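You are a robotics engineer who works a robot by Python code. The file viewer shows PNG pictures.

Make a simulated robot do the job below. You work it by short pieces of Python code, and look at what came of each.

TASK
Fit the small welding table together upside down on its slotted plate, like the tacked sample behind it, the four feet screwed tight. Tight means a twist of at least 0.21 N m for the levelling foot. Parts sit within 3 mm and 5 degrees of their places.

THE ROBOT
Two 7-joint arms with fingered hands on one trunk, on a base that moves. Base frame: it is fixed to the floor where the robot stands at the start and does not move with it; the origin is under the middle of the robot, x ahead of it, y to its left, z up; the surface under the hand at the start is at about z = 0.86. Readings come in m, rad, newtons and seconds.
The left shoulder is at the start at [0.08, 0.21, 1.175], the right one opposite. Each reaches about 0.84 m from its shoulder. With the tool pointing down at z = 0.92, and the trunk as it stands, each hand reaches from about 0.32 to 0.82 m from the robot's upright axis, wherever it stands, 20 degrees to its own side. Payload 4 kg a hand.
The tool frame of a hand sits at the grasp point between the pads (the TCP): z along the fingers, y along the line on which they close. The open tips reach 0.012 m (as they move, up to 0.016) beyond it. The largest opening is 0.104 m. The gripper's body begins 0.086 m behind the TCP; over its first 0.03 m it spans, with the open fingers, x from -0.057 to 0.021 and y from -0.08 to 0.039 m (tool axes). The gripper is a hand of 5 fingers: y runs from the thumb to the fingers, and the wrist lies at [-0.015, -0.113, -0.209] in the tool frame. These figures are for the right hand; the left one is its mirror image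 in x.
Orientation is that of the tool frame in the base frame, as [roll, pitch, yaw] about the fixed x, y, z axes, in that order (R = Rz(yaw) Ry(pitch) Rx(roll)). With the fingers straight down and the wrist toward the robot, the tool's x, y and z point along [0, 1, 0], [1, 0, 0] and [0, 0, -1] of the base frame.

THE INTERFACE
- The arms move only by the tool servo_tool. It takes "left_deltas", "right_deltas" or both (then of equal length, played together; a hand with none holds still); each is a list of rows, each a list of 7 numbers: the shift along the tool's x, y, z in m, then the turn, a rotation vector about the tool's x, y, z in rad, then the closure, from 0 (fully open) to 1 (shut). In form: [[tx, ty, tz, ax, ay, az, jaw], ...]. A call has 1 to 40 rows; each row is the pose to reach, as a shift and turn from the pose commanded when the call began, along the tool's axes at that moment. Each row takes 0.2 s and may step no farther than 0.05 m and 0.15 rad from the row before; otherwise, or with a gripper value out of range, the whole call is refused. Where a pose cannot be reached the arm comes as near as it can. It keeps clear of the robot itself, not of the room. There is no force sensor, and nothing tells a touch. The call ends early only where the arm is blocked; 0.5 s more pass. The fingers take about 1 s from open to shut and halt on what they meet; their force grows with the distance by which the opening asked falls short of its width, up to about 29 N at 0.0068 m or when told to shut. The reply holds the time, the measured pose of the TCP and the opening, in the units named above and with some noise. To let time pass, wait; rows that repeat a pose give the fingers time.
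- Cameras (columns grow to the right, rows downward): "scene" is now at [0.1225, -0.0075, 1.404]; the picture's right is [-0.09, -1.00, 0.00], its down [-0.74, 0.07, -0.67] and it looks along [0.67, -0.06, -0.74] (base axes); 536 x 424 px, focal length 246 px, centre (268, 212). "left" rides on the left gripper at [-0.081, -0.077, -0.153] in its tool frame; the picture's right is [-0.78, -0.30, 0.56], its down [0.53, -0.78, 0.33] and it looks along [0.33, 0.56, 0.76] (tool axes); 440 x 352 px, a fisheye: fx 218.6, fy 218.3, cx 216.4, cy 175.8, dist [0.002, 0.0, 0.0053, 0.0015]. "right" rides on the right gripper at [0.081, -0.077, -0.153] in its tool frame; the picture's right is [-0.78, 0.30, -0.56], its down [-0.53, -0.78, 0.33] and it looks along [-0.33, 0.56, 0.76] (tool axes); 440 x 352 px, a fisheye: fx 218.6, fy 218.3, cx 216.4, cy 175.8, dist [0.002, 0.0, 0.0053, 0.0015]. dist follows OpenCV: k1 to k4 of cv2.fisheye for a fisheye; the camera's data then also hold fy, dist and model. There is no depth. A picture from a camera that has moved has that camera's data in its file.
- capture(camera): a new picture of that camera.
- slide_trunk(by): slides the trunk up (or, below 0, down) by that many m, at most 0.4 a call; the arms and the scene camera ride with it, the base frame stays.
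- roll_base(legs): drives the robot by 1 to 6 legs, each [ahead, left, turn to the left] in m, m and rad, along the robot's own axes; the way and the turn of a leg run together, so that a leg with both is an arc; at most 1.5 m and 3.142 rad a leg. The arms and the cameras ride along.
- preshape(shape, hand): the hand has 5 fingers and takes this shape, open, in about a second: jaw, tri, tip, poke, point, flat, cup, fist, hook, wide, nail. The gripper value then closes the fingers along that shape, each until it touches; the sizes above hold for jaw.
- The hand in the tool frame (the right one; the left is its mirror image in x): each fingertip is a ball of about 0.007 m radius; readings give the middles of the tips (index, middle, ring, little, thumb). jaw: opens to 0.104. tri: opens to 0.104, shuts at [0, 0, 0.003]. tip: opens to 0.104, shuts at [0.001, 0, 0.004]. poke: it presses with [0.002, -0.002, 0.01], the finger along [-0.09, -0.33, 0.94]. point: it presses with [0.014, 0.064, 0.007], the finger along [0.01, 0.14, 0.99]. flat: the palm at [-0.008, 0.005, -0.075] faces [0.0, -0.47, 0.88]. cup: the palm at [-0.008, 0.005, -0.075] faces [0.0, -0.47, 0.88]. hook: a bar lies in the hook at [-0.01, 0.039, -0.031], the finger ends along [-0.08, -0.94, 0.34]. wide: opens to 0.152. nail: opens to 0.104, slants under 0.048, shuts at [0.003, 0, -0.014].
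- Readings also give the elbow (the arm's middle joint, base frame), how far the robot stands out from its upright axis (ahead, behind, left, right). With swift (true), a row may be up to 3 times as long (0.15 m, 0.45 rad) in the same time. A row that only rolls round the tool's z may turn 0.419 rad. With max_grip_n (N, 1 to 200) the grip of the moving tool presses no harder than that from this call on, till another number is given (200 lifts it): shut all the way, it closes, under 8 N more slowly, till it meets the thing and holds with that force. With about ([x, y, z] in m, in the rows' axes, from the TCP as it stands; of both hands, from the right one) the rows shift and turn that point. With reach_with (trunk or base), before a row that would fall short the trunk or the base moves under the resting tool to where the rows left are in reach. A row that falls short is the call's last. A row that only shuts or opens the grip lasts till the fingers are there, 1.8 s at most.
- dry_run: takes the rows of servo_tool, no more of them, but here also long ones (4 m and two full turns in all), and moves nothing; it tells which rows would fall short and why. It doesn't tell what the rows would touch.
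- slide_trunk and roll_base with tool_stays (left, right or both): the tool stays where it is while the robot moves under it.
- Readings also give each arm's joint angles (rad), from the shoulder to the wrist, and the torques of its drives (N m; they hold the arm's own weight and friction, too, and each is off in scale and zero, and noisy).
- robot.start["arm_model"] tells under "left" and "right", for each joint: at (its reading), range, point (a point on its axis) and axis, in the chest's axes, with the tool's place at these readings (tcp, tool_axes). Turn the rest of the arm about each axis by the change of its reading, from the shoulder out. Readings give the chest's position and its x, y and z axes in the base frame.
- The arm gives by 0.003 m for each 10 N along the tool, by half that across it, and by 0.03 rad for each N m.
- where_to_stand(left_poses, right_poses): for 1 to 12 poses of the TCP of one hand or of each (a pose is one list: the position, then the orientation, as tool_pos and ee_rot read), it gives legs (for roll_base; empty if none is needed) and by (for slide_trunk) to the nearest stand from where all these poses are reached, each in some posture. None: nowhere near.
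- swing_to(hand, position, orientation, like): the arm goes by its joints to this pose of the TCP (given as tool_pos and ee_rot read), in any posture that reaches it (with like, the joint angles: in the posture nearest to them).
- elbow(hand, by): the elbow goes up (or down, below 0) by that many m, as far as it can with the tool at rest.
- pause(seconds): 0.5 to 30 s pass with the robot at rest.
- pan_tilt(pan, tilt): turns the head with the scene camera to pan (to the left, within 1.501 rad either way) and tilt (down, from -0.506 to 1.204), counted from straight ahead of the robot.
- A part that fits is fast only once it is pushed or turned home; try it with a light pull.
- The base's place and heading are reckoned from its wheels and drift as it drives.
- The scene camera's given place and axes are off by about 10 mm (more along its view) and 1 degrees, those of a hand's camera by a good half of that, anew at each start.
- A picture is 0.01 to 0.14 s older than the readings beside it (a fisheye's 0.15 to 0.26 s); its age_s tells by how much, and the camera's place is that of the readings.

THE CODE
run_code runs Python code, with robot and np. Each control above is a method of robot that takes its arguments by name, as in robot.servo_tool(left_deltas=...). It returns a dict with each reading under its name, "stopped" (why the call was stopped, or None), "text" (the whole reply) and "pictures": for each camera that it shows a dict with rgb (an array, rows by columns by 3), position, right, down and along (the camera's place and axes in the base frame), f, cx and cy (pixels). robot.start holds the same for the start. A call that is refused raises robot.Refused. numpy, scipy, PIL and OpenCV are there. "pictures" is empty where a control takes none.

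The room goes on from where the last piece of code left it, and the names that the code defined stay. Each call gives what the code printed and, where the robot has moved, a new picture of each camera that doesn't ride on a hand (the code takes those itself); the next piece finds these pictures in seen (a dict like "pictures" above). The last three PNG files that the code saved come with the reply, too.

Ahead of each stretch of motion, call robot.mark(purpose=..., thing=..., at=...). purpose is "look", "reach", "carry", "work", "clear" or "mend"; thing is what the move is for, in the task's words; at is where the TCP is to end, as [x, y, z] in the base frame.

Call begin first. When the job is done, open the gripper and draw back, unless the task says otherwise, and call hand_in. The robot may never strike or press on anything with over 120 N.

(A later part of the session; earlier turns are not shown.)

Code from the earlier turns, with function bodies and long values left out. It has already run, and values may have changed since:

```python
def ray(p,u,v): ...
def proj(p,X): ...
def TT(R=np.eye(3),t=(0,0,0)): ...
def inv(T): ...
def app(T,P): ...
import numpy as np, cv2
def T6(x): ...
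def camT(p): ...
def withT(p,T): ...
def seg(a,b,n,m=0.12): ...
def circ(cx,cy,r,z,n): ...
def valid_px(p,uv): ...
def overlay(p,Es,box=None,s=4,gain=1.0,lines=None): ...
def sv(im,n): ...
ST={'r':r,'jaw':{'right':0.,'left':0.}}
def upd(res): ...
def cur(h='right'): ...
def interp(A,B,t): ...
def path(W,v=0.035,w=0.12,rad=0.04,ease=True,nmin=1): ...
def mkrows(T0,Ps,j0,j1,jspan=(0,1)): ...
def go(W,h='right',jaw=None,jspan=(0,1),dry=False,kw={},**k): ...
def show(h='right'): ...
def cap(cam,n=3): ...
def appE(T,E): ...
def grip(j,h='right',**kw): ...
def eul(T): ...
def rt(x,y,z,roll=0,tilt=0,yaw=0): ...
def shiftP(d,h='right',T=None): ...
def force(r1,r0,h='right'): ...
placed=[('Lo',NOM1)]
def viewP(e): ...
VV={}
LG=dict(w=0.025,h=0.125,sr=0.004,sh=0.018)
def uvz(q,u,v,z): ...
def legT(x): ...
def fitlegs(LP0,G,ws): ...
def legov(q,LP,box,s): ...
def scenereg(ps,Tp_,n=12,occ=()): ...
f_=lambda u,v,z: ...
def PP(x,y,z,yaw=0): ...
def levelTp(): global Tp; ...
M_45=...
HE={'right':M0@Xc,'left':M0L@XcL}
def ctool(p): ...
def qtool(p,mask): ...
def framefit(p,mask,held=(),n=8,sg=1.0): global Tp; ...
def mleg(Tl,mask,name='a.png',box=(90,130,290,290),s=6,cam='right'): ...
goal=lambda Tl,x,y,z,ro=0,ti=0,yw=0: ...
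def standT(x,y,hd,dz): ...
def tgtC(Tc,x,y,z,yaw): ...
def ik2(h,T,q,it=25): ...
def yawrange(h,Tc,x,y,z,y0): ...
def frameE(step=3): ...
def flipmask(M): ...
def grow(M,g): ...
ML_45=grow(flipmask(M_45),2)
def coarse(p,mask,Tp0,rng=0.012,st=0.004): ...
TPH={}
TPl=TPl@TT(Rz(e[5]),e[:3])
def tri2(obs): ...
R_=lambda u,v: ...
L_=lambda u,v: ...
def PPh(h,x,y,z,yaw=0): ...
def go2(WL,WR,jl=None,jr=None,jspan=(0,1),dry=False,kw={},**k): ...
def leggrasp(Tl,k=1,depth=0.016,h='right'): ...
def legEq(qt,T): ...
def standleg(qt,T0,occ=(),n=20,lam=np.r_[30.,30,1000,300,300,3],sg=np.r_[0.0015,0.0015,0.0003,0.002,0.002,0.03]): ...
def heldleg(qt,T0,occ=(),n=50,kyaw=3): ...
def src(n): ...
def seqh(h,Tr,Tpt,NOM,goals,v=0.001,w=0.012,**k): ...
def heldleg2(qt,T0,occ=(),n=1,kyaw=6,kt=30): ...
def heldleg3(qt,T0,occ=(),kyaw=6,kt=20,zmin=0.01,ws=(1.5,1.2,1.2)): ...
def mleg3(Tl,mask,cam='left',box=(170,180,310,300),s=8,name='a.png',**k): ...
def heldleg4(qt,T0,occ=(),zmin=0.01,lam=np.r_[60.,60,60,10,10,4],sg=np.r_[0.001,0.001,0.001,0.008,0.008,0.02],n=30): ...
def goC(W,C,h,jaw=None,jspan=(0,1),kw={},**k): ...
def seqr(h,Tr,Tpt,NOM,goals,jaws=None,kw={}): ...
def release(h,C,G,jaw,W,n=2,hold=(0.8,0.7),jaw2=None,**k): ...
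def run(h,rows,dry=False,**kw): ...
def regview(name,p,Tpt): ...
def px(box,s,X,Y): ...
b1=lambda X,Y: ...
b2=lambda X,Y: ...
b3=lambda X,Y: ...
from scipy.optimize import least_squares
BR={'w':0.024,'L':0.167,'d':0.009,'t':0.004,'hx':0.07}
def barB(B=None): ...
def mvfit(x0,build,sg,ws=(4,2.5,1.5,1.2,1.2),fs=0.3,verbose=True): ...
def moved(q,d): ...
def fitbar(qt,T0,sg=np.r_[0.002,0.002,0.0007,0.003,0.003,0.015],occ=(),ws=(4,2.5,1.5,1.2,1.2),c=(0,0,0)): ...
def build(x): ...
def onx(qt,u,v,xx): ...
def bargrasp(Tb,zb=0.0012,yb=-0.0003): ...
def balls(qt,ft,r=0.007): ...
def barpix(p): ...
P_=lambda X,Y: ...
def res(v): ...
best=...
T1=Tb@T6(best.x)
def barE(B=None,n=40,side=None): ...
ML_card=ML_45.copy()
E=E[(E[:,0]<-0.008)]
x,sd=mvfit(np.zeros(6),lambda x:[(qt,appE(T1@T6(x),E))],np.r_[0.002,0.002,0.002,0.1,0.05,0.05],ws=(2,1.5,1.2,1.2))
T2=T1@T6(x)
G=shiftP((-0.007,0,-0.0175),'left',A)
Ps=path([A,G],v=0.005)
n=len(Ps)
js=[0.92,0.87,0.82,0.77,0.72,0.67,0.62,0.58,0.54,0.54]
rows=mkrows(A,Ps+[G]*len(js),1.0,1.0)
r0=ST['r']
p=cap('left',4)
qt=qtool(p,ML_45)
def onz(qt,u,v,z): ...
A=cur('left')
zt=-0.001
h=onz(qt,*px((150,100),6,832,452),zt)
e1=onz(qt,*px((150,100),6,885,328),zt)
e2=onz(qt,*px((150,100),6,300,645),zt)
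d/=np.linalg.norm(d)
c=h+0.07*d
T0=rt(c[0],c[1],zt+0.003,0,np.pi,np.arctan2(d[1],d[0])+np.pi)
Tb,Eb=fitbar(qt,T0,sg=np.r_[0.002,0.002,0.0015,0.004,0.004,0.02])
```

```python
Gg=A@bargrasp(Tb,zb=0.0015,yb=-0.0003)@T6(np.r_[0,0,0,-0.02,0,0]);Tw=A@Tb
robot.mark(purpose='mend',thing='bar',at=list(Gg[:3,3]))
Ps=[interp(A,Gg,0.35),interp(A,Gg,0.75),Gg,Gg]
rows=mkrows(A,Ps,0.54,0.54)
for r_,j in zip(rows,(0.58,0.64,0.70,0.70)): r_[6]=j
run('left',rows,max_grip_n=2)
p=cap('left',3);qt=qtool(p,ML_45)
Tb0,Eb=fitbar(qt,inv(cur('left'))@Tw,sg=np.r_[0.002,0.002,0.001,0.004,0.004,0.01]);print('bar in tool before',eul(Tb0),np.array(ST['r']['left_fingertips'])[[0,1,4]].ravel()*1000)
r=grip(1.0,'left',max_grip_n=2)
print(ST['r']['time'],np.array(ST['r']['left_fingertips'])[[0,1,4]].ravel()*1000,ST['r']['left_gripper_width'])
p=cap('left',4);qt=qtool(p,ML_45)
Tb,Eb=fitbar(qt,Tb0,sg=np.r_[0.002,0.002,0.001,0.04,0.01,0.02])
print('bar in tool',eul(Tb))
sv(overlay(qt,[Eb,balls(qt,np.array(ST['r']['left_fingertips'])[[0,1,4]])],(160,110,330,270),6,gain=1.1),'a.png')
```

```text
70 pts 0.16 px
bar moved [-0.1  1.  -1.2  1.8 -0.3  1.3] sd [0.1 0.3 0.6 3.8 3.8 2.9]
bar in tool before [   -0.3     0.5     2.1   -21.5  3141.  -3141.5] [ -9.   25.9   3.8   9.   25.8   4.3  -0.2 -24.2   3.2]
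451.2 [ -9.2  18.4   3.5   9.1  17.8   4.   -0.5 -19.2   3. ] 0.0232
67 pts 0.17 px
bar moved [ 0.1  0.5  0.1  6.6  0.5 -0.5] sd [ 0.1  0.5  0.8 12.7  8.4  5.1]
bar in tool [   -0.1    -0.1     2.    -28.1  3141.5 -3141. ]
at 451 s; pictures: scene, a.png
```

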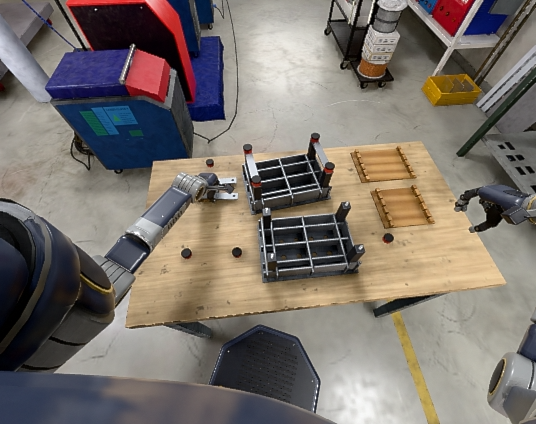

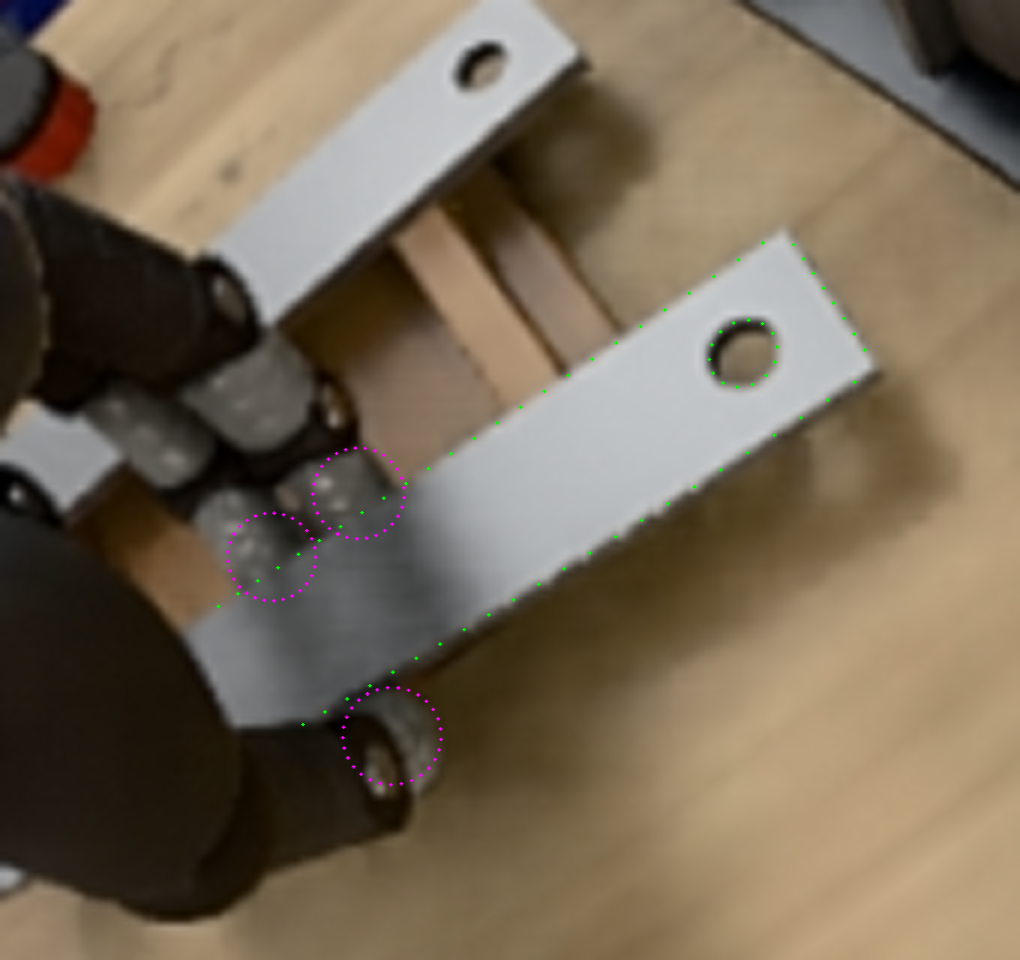

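```python
A=cur('left')
robot.mark(purpose='carry',thing='bar',at=list(PPh('left',0,-0.12,0.131,-np.pi/2)[:3,3]))
go([shiftP((0,0,0.014),'left',A)],'left',v=0.005)
ims=[]
for i in range(3):
    p=cap('left',3);qt,T,E=barpix(p);print((np.array(ST['r']['left_fingertips'])[[0,1,4]]*1000).ravel(),ST['r']['left_gripper_width'])
    ims.append(overlay(qt,[Eb],(175,135,315,245),4,gain=1.3))
    if i<2: upd(robot.pause(seconds=1.0))
sv(np.hstack(ims),'a.png')
```

```text
67 pts 0.18 px
bar moved [  0.    0.2   0.1  -6.6  -1.  -16.3] sd [ 0.1  0.5  0.8 13.7 14.4  8.1]
  px [162.2 243.3 284.1 169.6 218.9 224.6 211.3 201.3] t 452.5
[ -9.2  18.4   3.5   9.1  17.8   4.   -0.5 -19.2   3. ] 0.0226
66 pts 0.18 px
bar moved [  0.    0.2   0.1  -5.6  -2.6 -16.6] sd [ 0.1  0.5  0.8 13.6 14.4  8.1]
  px [162.1 243.3 284.1 169.7 218.9 224.6 211.3 201.3] t 453.5
[ -9.2  18.4   3.5   9.1  17.8   4.   -0.5 -19.2   3. ] 0.0226
65 pts 0.21 px
bar moved [  0.    0.2   0.1  -5.4  -2.3 -15.9] sd [ 0.1  0.5  0.8 13.7 14.4  8.1]
  px [162.1 243.3 284.1 169.7 218.9 224.6 211.3 201.3] t 454.5
[ -9.2  18.4   3.5   9.1  17.8   4.   -0.5 -19.2   3. ] 0.0226
at 455 s; pictures: scene, a.png
```

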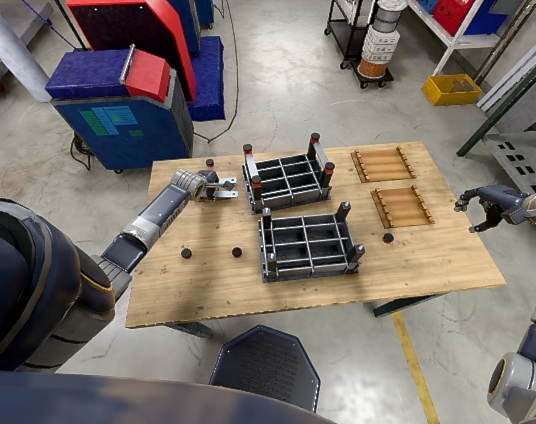

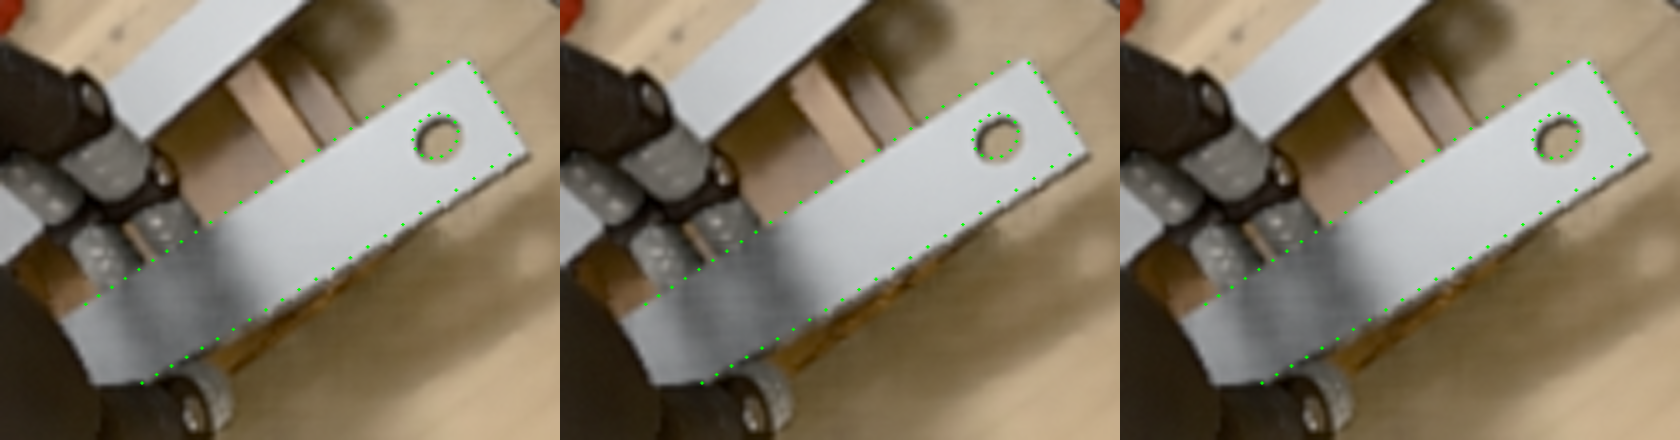

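```python
Tb=T.copy()
A=cur('left')
M=PPh('left',0.17,0.29,0.185,-0.3)@T6(np.r_[0,0,0,-0.02,0,0])
W=[shiftP((0,0,0.07),'left',A),M]
go(W,'left',v=0.018,w=0.06,rad=0.04)
p=cap('left',3);qt,T,E=barpix(p);print((np.array(ST['r']['left_fingertips'])[[0,1,4]]*1000).ravel(),ST['r']['left_gripper_width'])
show('left');print(eul(T))
sv(overlay(qt,[E],(175,135,315,245),6,gain=1.3),'a.png')
```

```text
68 pts 0.23 px
bar moved [ -0.4   0.4   0.1  -1.    8.  -23.6] sd [ 0.1  0.5  0.8 15.1 15.7  8.7]
  px [162.5 242.2 285.4 171.2 219.1 225.  211.9 201.4] t 457.3
[ -9.2  18.4   3.5   9.1  17.8   4.   -0.5 -19.2   3. ] 0.0226
left P: [164.5 289.6 181.4] rpy [ -0.23  -1.58 -16.85] open 22.6 q [ 1.44  0.61 -1.42  1.78  0.48 -1.17  0.23] tau [ 0.6  8.4  4.2  5.7 -0.1  0.8  0.2] elbow [-0.19  0.49  0.3 ] t 457.3
[   -0.5    -0.7     1.8   -21.7 -3135.1 -3101.5]
at 457 s; pictures: scene, a.png
```

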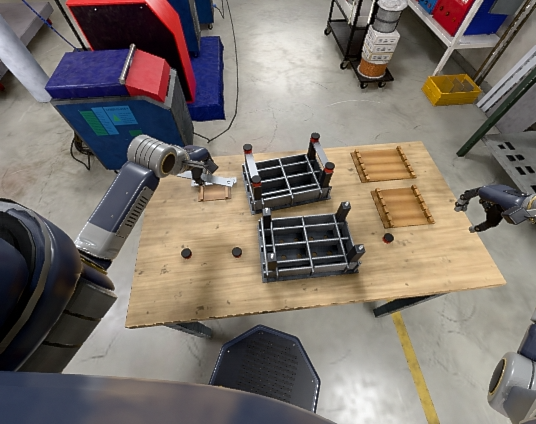

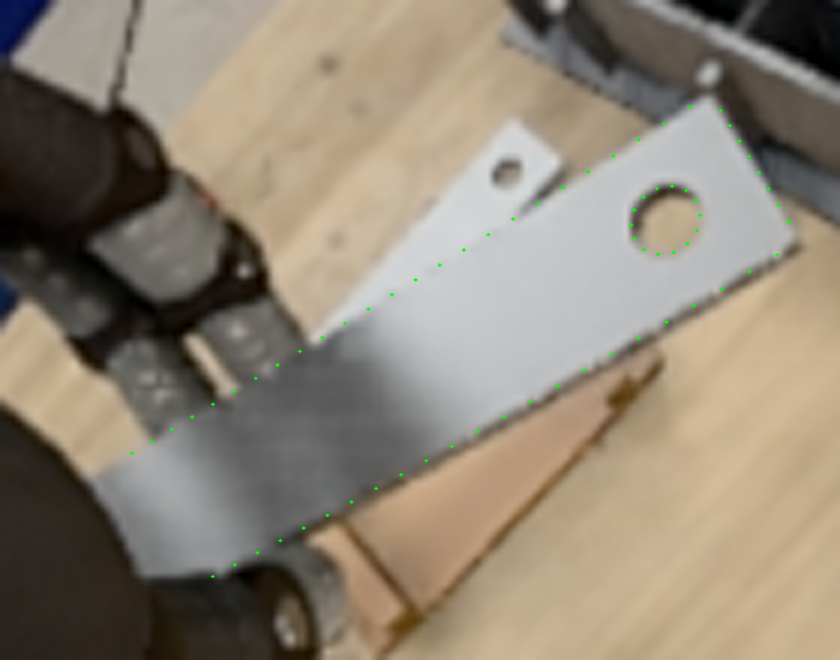

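```python
Tb=T.copy()
Tp=TPl@rt(0.004,-0.005,-0.0073,-0.0079,0.0056,-0.002)
NOM=rt(0,-0.12,LG['h'],0,0,0)
G=goal(Tb,0,0,0.034);print(eul(inv(TPl)@G))
W=[PPh('left',0.04,0.03,0.19,-1.15)@T6(np.r_[0,0,0,-0.02,0,0]),G]
print(go(W,'left',dry=True,v=0.022,w=0.07,rad=0.07)[:30])
go(W,'left',v=0.022,w=0.07,rad=0.07)
show('left');print(np.array(ST['r']['left_fingertips'])[[0,1,4]].ravel()*1000)
p=cap('left',5);pr=cap('right',5)
qt,Tpt,Ev=framefit(p,ML_45,[(Tb,barB())])
Tbn,Eb=fitbar(qt,Tb,sg=np.r_[0.001,0.001,0.0007,0.02,0.02,0.03])
print('bar vs place',eul(inv(Tpt@NOM)@Tbn))
Els=[appE(Tpt@T,legEq(qt,Tpt@T)) for k,T in placed if k=='G']
sv(overlay(qt,[Eb,Ev[::2],np.vstack(Els)],(140,110,350,300),5,gain=1.2),'a.png')
sv(cv2.resize(pr['rgb'][0:140,0:140],None,fx=7,fy=7,interpolation=cv2.INTER_CUBIC),'b.png')
```

```text
[    5.2  -124.4   157.8    29.6  3141.3 -3103.5]
every row is in reach
left fin
off target (tool axes) [-0.0025 -0.0011  0.0009  0.     -0.0047 -0.0005]
left P: [   2.7 -123.4  156.9] rpy [ -0.29  -1.7  -87.79] open 22.6 q [ 0.15  0.9  -1.31  1.23  0.98 -0.89 -0.18] tau [ 0.9 12.5  4.9  5.   0.1  0.8  0.1] elbow [-0.03  0.3   0.35] t 462.8
[ -9.2  18.4   3.5   9.1  17.8   4.   -0.5 -19.2   3. ]
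frame 1192 pts 0.18 px [ 5.2 -2.9 -7.8 -6.1  4.3 -3.3]
68 pts 0.28 px
bar moved [  0.1   0.2  -1.1  41.4 -67.  -27.7] sd [ 0.1  0.3  0.6 12.5 15.4  8. ]
bar vs place [ -2.9   0.8  30.9  38.2 -63.9 -26.6]
at 463 s; pictures: scene, a.png, b.png
```

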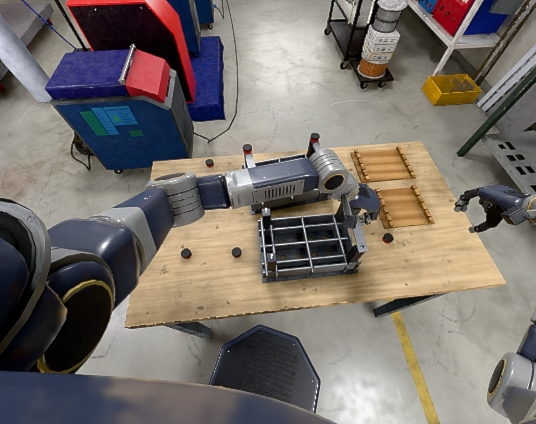

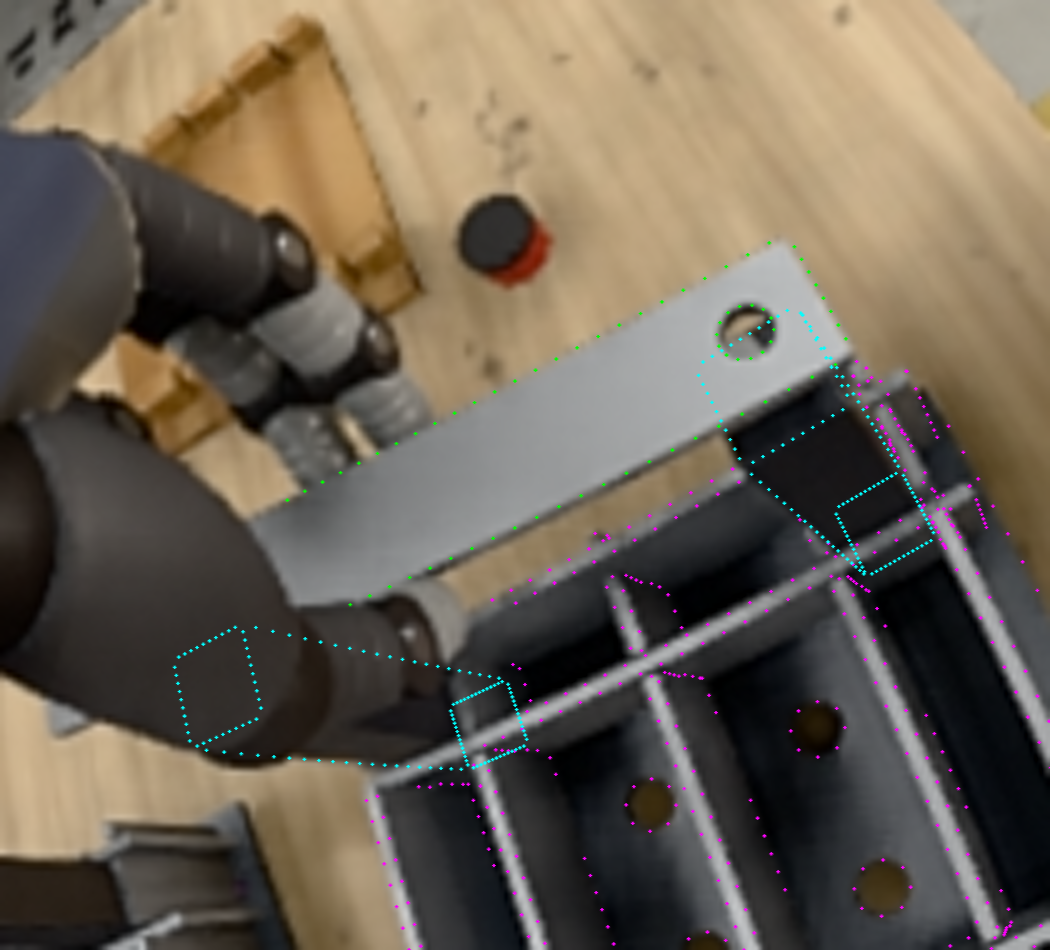

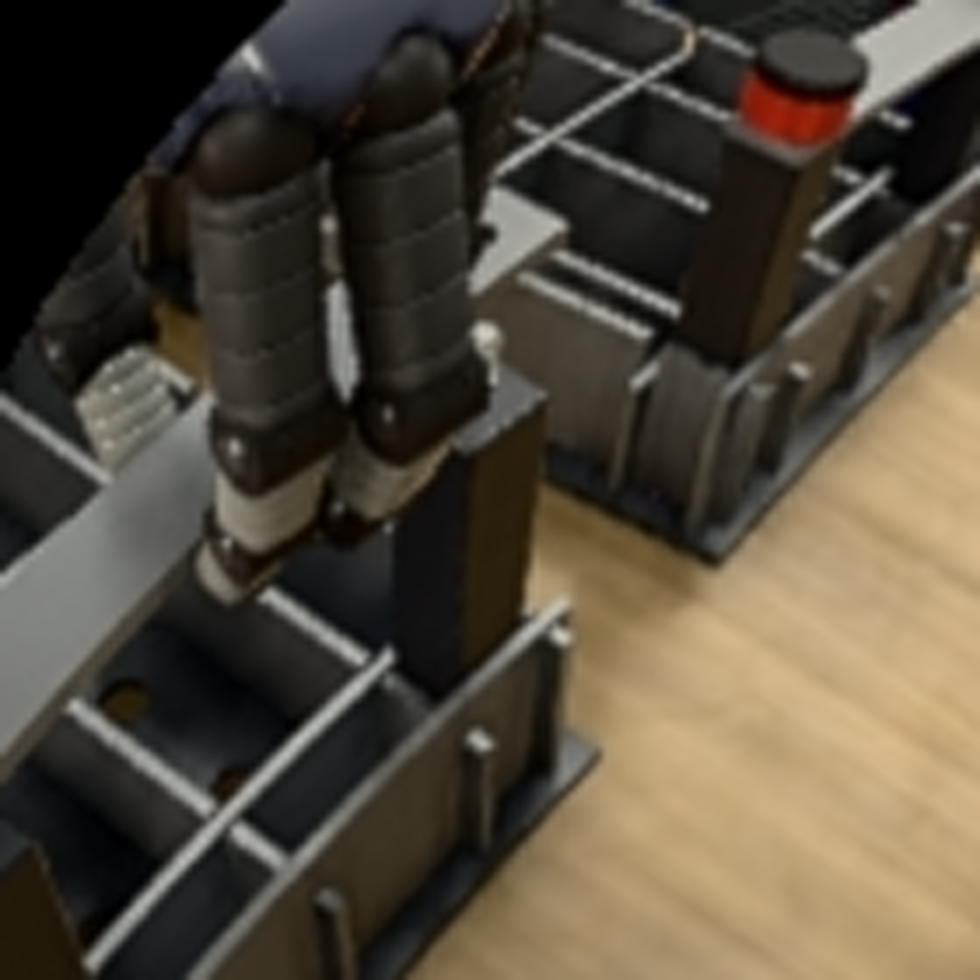

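```python
TpL=Tp.copy();pl_=p
regview('left463',p,Tpt)
MR_far=M_45.copy();MR_far[:90,:75]=True
Tp=TPH['right'].copy()
Tp=coarse(pr,MR_far,Tp,rng=0.004)
qr,Tptr,Evr=framefit(pr,MR_far)
TpR=Tp.copy();Tp=TpL.copy()
regview('right463',pr,Tptr)
q=VV['right463'];TbP=inv(Tpt)@Tbn
def studE(q,T,r=0.004,h0=None,h1=0.018):
    h=LG['h'];c=app(inv(T),q['position']);a=np.arctan2(c[1],c[0])+np.pi/2;o=[]
    for s in(-1,1): o.append(seg((s*r*np.cos(a),s*r*np.sin(a),h+0.002),(s*r*np.cos(a),s*r*np.sin(a),h+h1-0.002),6,0.05)[:,:6])
    o.append(circ(0,0,r*0.8,h+h1,10)[:,:6]);return appE(T,np.vstack(o))
Ls=[T for k,T in placed if k=='G']
sv(overlay(q,[appE(TbP,barE(side=-1)),frameE(2),np.vstack([studE(q,T) for T in Ls[:2]])],(0,10,110,200),6,gain=1.5),'a.png')
```

```text
coarse 674 161 0.26
frame 556 pts 0.15 px [ 7.5 -1.6  2.1  1.1 -3.2  0.6]
at 463 s; pictures: a.png
```

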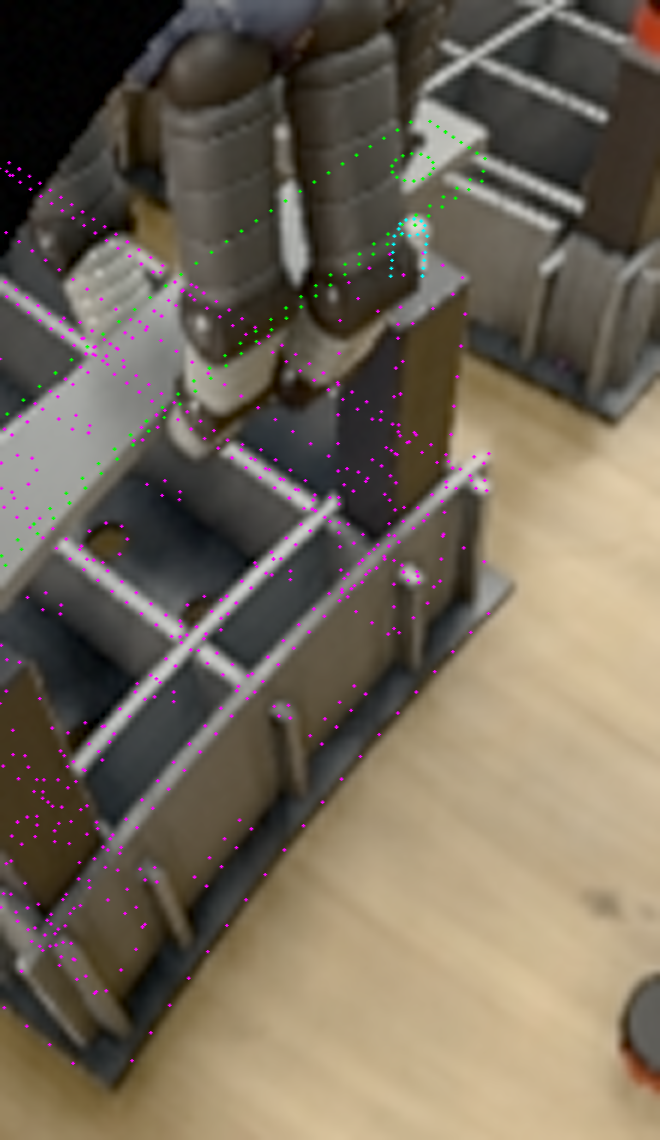

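```python
ql=VV['left463'];ql['mask']=ML_45
def linedist(q,T,P,y,z,xr=(-0.084,0.084)):
    L=proj(q,app(T,np.c_[np.linspace(*xr,169),np.full(169,y),np.full(169,z)]));i=np.argmin(np.linalg.norm(L-P,axis=1)[:-1]);d=L[i+1]-L[i];d/=np.linalg.norm(d);return d[0]*(P-L[i])[1]-d[1]*(P-L[i])[0]
R_=lambda X,Y:np.array(px((0,10),6,X,Y));L_=lambda X,Y:np.array(px((140,110),5,X,Y))
def res(v):
    T=TbP@T6(v);b=BR['w']/2-0.0003;a=BR['L']/2;t=BR['t']
    u=proj(q,app(T,np.array([[a,-b,t],[a,b,t]])));w=proj(ql,app(T,np.array([[-a,-b,t],[-a,b,t],[-0.07,0,t]])))
    return np.r_[u[0]-R_(487,135),u[1]-R_(430,100),linedist(q,T,R_(0,583),-b,t),linedist(q,T,R_(165,418),-b,t),linedist(q,T,R_(0,437),b,t),linedist(q,T,R_(165,300),b,t),
        2*(w[0]-L_(784,238)),2*(w[1]-L_(852,353)),2*(w[2]-L_(747,331)),2*linedist(ql,T,L_(300,493),-b,t),2*linedist(ql,T,L_(400,585),b,t)]
r=least_squares(res,np.zeros(6));T1=TbP@T6(r.x);print(r.fun.round(1),eul(inv(NOM)@T1))
Mr=np.zeros_like(M_45);Mr[:]=True;Mr[55:115,0:28]=False;Mr[22:42,69:86]=False
qq=dict(q);qq['mask']=Mr
El=barE();Er=barE(dict(BR,w=0.0246),n=80,side=-1)
El=El[valid_px(ql,proj(ql,app(T1,El[:,:3])))&(El[:,0]<0.02)];Er=Er[valid_px(qq,proj(qq,app(T1,Er[:,:3])))]
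x,sd=mvfit(np.zeros(9),lambda x:[(ql,appE(T1@T6(x[:6]),El)),(qq,appE(TT(t=x[6:])@T1@T6(x[:6]),Er))],np.r_[0.002,0.002,0.002,0.1,0.05,0.05,0.0007,0.0007,0.0007],ws=(2,1.5,1.2,1.2))
T2=T1@T6(x[:6]);print('bar vs place',eul(inv(NOM)@T2),(x[6:]*1000).round(1),(sd*1000).round(1))
print('holes',(app(T2,np.array([[-0.07,0,0],[0.07,0,0]]))*1000).round(1))
sv(overlay(q,[appE(T2,barE(side=-1)),np.vstack([studE(q,T) for T in Ls[:2]])],(0,10,110,130),8,gain=1.5),'a.png')
sv(overlay(ql,[appE(T2,barE()),np.vstack([studE(ql,T) for T in Ls[:2]])],(140,140,330,280),6,gain=1.3),'b.png')
print('bar in tool',eul(Tpt@T2))
```

```text
[ 0.4  1.1 -2.4  0.2 -0.1  1.  -1.1  1.  -0.1 -0.2  0.3  0.3 -0.5  0.7 -0.1 -0.9] [  -2.7    0.2   30.1  -33.9 -127.6   -2.5]
149 pts 0.19 px
bar vs place [  -2.9    0.2   30.1   -6.5 -149.7   10.5] [0.2 0.3 0.4] [0.1 0.3 0.6 9.2 2.4 1.7 0.5 0.5 0.6]
holes [[ -72.1 -120.6  148.1]
 [  66.3 -119.   169. ]]
bar in tool [   -0.4    -0.4     3.6   -19.3  2995.5 -3112.1]
at 463 s; pictures: a.png, b.png
```

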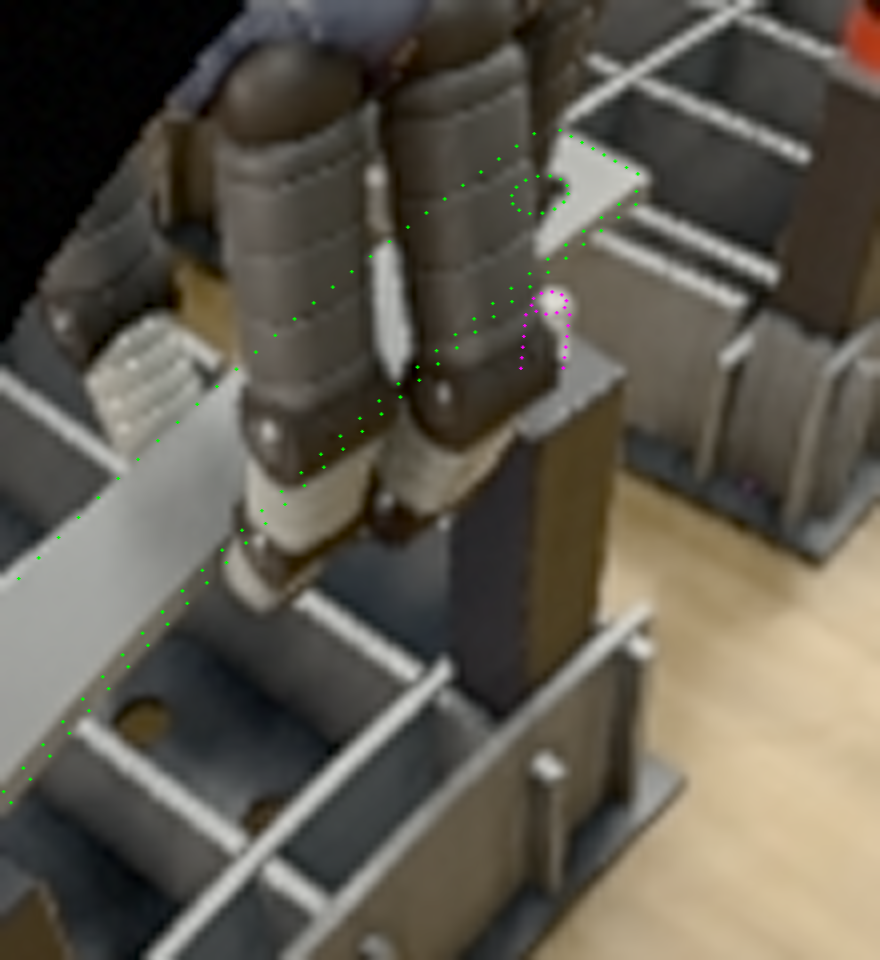

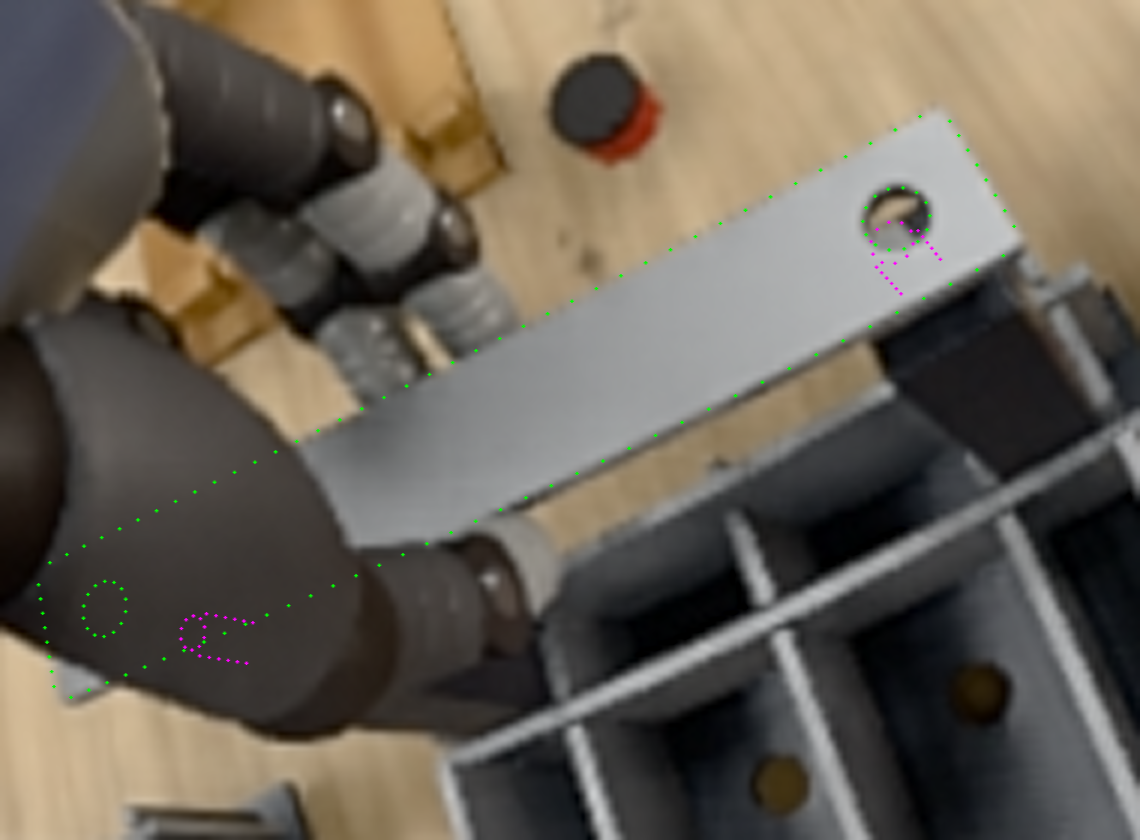

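```python
Tb=Tpt@T2
def barpose(xn,yn,zn,pitch,yaw=0,roll=0):
    """bar pose relative to NOM from the near hole's offset"""
    R=rt(0,0,0,roll,pitch,yaw);return TT(t=np.array([-0.07+xn,yn,zn]))@R@TT(t=(0.07,0,0))
def seqb(goals,jaws=None,kw={}):
    r0=ST['r'];A=cur('left');W=[A@Tpt@NOM@barpose(*g_)@inv(Tb) for g_ in goals];j=ST['jaw']['left']
    rows=mkrows(A,W,j,j)
    if jaws is not None:
        for r_,j_ in zip(rows,jaws): r_[6]=j_
    run('left',rows,**kw);ST['C']=W[-1]
    print('  asked',eul(inv(A)@W[-1]),'got',eul(inv(A)@cur('left')))
def mbar(box=(140,140,330,280),far=True):
    global Tp,Tpt,Tb,T2,ql,q
    p=cap('left',5);qt,Tpt,Ev=framefit(p,ML_45,[(Tb,barB())]);ql=withT(p,inv(Tpt)@HE['left']);T1=inv(Tpt)@Tb
    pr=cap('right',5);q=withT(pr,camT(VV['right463']));return p,pr,T1
print(eul(barpose(-0.0021,-0.0006,0.0197,-0.1497,0.0105)))
seqb([(-0.0008,-0.0003,0.0203,-0.148,0.008,-0.006),(0.0002,0.0002,0.0203,-0.145,0.006,-0.005),(0.0002,0.0002,0.0185,-0.14,0.004,-0.003),(0.0002,0.0002,0.016,-0.13,0.002,0),(0.0001,0.0001,0.014,-0.12,0,0),(0.0001,0.0001,0.013,-0.115,0,0)])
p,pr,T1=mbar()
print(np.array(ST['r']['left_fingertips'])[[0,1,4]].ravel()*1000)
print('if rigid: holes',(app(T1,np.array([[-0.07,0,0],[0.07,0,0]]))*1000).round(1))
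sv(overlay(q,[appE(T1,barE(side=-1)),np.vstack([studE(q,T) for T in Ls[:2]])],(0,10,110,130),8,gain=1.5),'a.png')
sv(overlay(ql,[appE(T1,barE()),np.vstack([studE(ql,T) for T in Ls[:2]])],(140,140,330,280),6,gain=1.3),'b.png')
```

```text
[  -2.9    0.1   30.1    0.  -149.7   10.5]
  asked [  2.6   0.    9.1   7.5 -34.8   9.9] got [  3.3  -0.8  10.1  15.1 -31.6  18.5]
frame 1077 pts 0.21 px [ 5.6 -2.9 -9.5 -4.8  5.6 -3.2]
[ -9.2  18.4   3.5   9.1  17.8   4.   -0.5 -19.2   3. ]
if rigid: holes [[ -69.8 -118.1  142.7]
 [  69.2 -119.3  159.3]]
at 464 s; pictures: scene, a.png, b.png
```

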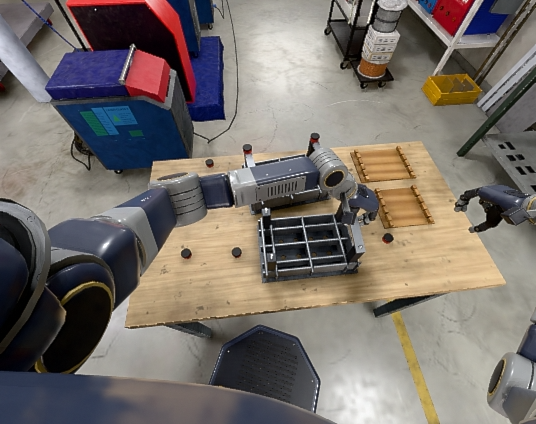

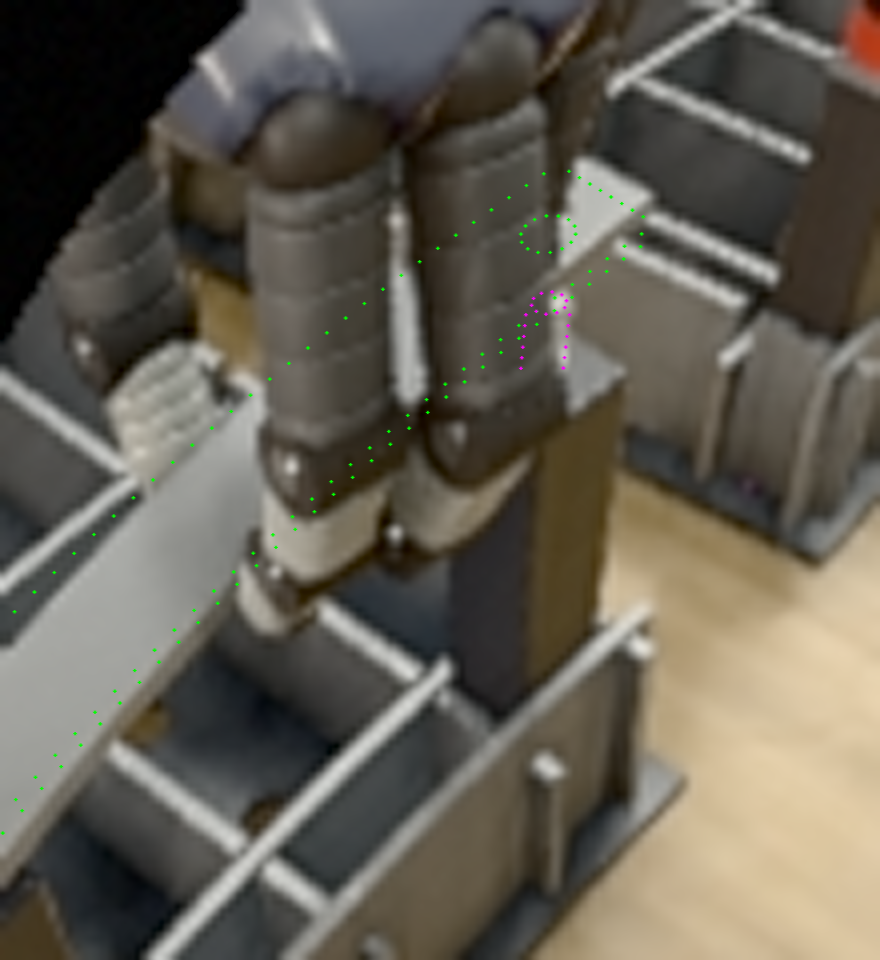

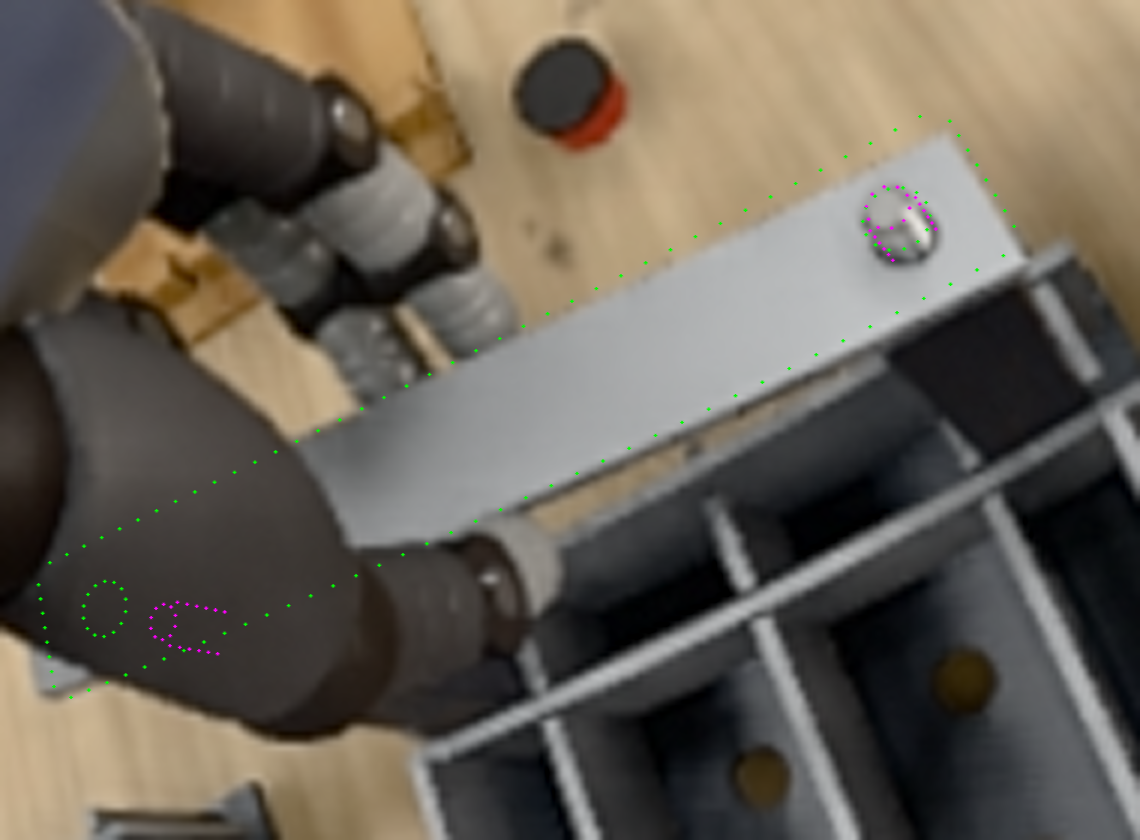

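```python
ql['mask']=ML_45
R_=lambda X,Y:np.array(px((0,10),8,X,Y));L_=lambda X,Y:np.array(px((140,140),6,X,Y))
def res(v):
    T=T1@T6(v);b=BR['w']/2-0.0003;a=BR['L']/2;t=BR['t']
    u=proj(q,app(T,np.array([[a,-b,t],[a,b,t]])));w=proj(ql,app(T,np.array([[-a,-b,t],[-a,b,t],[a,b,t]])))
    return np.r_[u[0]-R_(652,195),0.5*(u[1]-R_(575,157)),linedist(q,T,R_(0,862),-b,t),linedist(q,T,R_(225,605),-b,t),linedist(q,T,R_(0,655),b,t),linedist(q,T,R_(240,410),b,t),
        2*(w[0]-L_(950,132)),2*(w[1]-L_(1026,262)),w[2]-L_(43,692),2*linedist(ql,T,L_(340,427),-b,t),2*linedist(ql,T,L_(600,472),b,t)]
r=least_squares(res,np.zeros(6));T1b=T1@T6(r.x);print(r.fun.round(1),eul(inv(NOM)@T1b))
def jointbar(T1,Mr,ws=(2,1.5,1.2,1.2),farcorner=True):
    qq=dict(q);qq['mask']=Mr
    El=barE();Er=barE(dict(BR,w=0.0246),n=80,side=-1)
    El=El[valid_px(ql,proj(ql,app(T1,El[:,:3])))&(El[:,0]<0.02)&(np.hypot(El[:,0]+0.07,El[:,1])>0.007)];Er=Er[valid_px(qq,proj(qq,app(T1,Er[:,:3])))]
    x,sd=mvfit(np.zeros(9),lambda x:[(ql,appE(T1@T6(x[:6]),El)),(qq,appE(TT(t=x[6:])@T1@T6(x[:6]),Er))],np.r_[0.002,0.002,0.002,0.1,0.05,0.05,0.0007,0.0007,0.0007],ws=ws)
    T2=T1@T6(x[:6]);print('bar vs place',eul(inv(NOM)@T2),(x[6:]*1000).round(1),(sd*1000).round(1))
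    print('holes',(app(T2,np.array([[-0.07,0,0],[0.07,0,0]]))*1000).round(1).ravel())
    sv(overlay(q,[appE(T2,barE(side=-1)),np.vstack([studE(q,T) for T in Ls[:2]])],(0,10,110,130),8,gain=1.5),'a.png')
    sv(overlay(ql,[appE(T2,barE()),np.vstack([studE(ql,T) for T in Ls[:2]])],(140,140,330,280),6,gain=1.3),'b.png')
    print('bar in tool',eul(Tpt@T2));return T2
Mr=np.ones_like(M_45);Mr[62:122,0:29]=False;Mr[26:46,72:86]=False
T2=jointbar(T1b,Mr)
```

```text
[-0.1  1.4 -1.3 -0.6  0.1  0.8 -0.5 -0.1 -0.6  0.3  0.7  0.4 -0.1  1.1 -0.6 -0.7] [  -0.3    1.3   20.4   15.4 -195.4   -0.3]
142 pts 0.20 px
bar vs place [  -0.5    0.9   20.9   17.4 -210.     0.6] [0.3 0.3 0.5] [0.2 0.3 0.6 8.4 2.8 1.7 0.5 0.5 0.6]
holes [ -69.  -118.9  134.7   67.9 -119.3  163.9]
bar in tool [   -0.6    -0.1     5.3   -28.7  2903.9 -3120.6]
at 464 s; pictures: a.png, b.png
```

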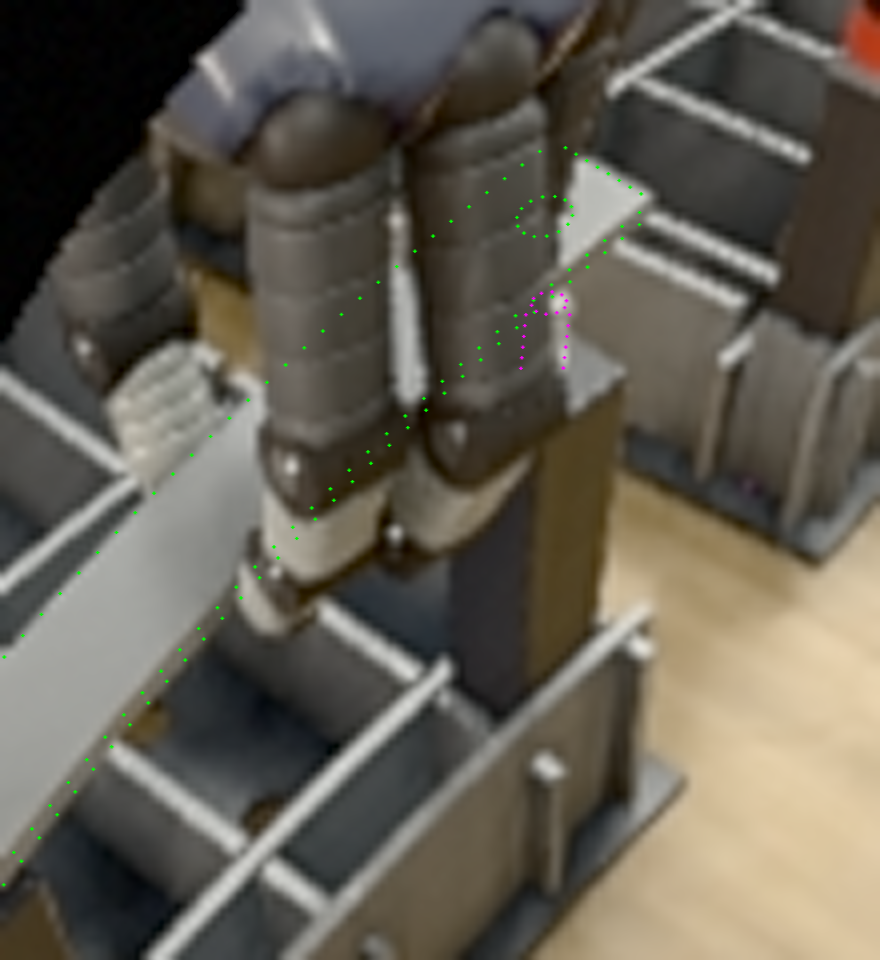

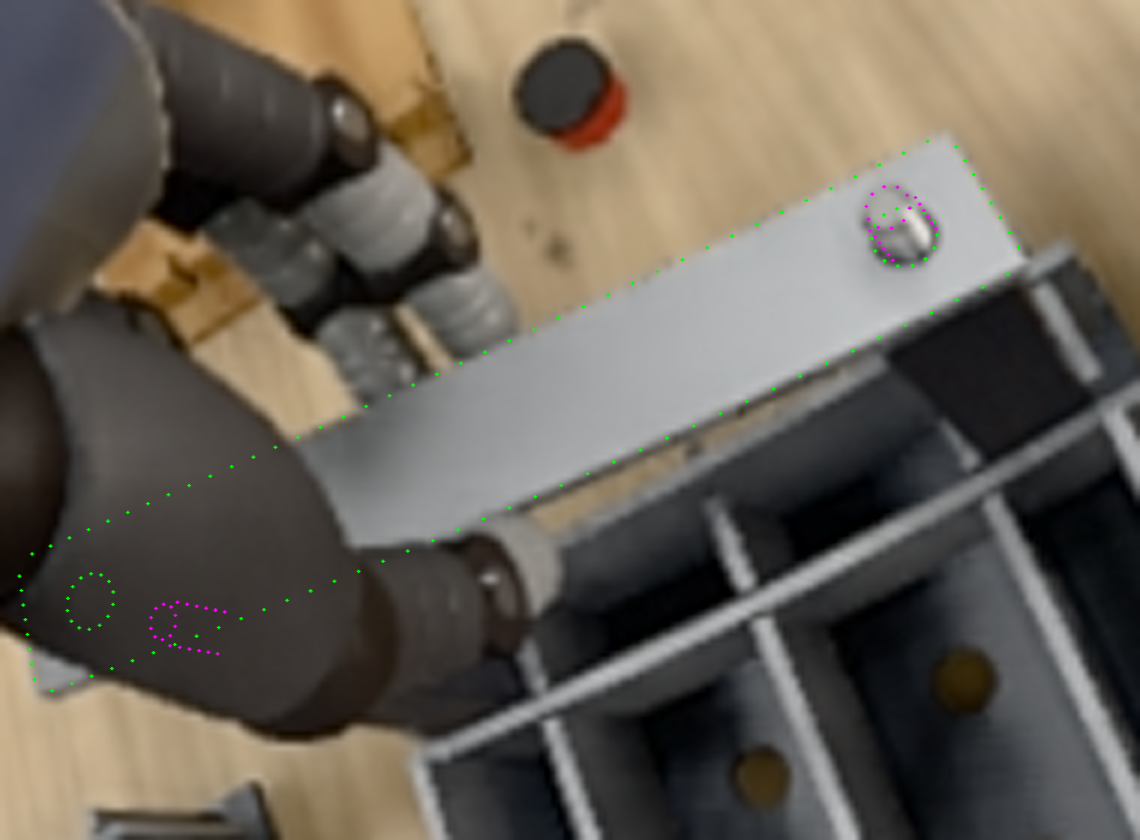

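```python
Tb=Tpt@T2
seqb([(0.0009,0.0009,0.0045,-0.2,-0.001,0.014),(0.0007,0.0007,0.003,-0.18,-0.002,0.01),(0.0006,0.0005,0.002,-0.155,-0.002,0.006),(0.0005,0.0005,0.0015,-0.13,-0.003,0.003),(0.0004,0.0005,0.0012,-0.108,-0.003,0),(0.0003,0.0005,0.001,-0.09,-0.003,0)])
p,pr,T1=mbar();ql['mask']=ML_45
print(np.array(ST['r']['left_fingertips'])[[0,1,4]].ravel()*1000)
print('if rigid: holes',(app(T1,np.array([[-0.07,0,0],[0.07,0,0]]))*1000).round(1))
sv(overlay(q,[appE(T1,barE(side=-1)),np.vstack([studE(q,T) for T in Ls[:2]])],(0,10,110,130),8,gain=1.5),'a.png')
sv(overlay(ql,[appE(T1,barE()),np.vstack([studE(ql,T) for T in Ls[:2]])],(140,140,330,280),6,gain=1.3),'b.png')
```

```text
asked [   1.5    0.4   13.7  -14.6 -120.4    0.8] got [   0.3    2.4   12.6  -17.7 -116.    -2.8]
frame 1081 pts 0.18 px [  3.1  -5.4 -10.3  -6.5   8.9  -3.2]
[ -9.2  18.4   3.5   9.1  17.8   4.   -0.5 -19.2   3. ]
if rigid: holes [[ -69.5 -119.3  129.4]
 [  69.8 -119.3  143.1]]
at 466 s; pictures: scene, a.png, b.png
```

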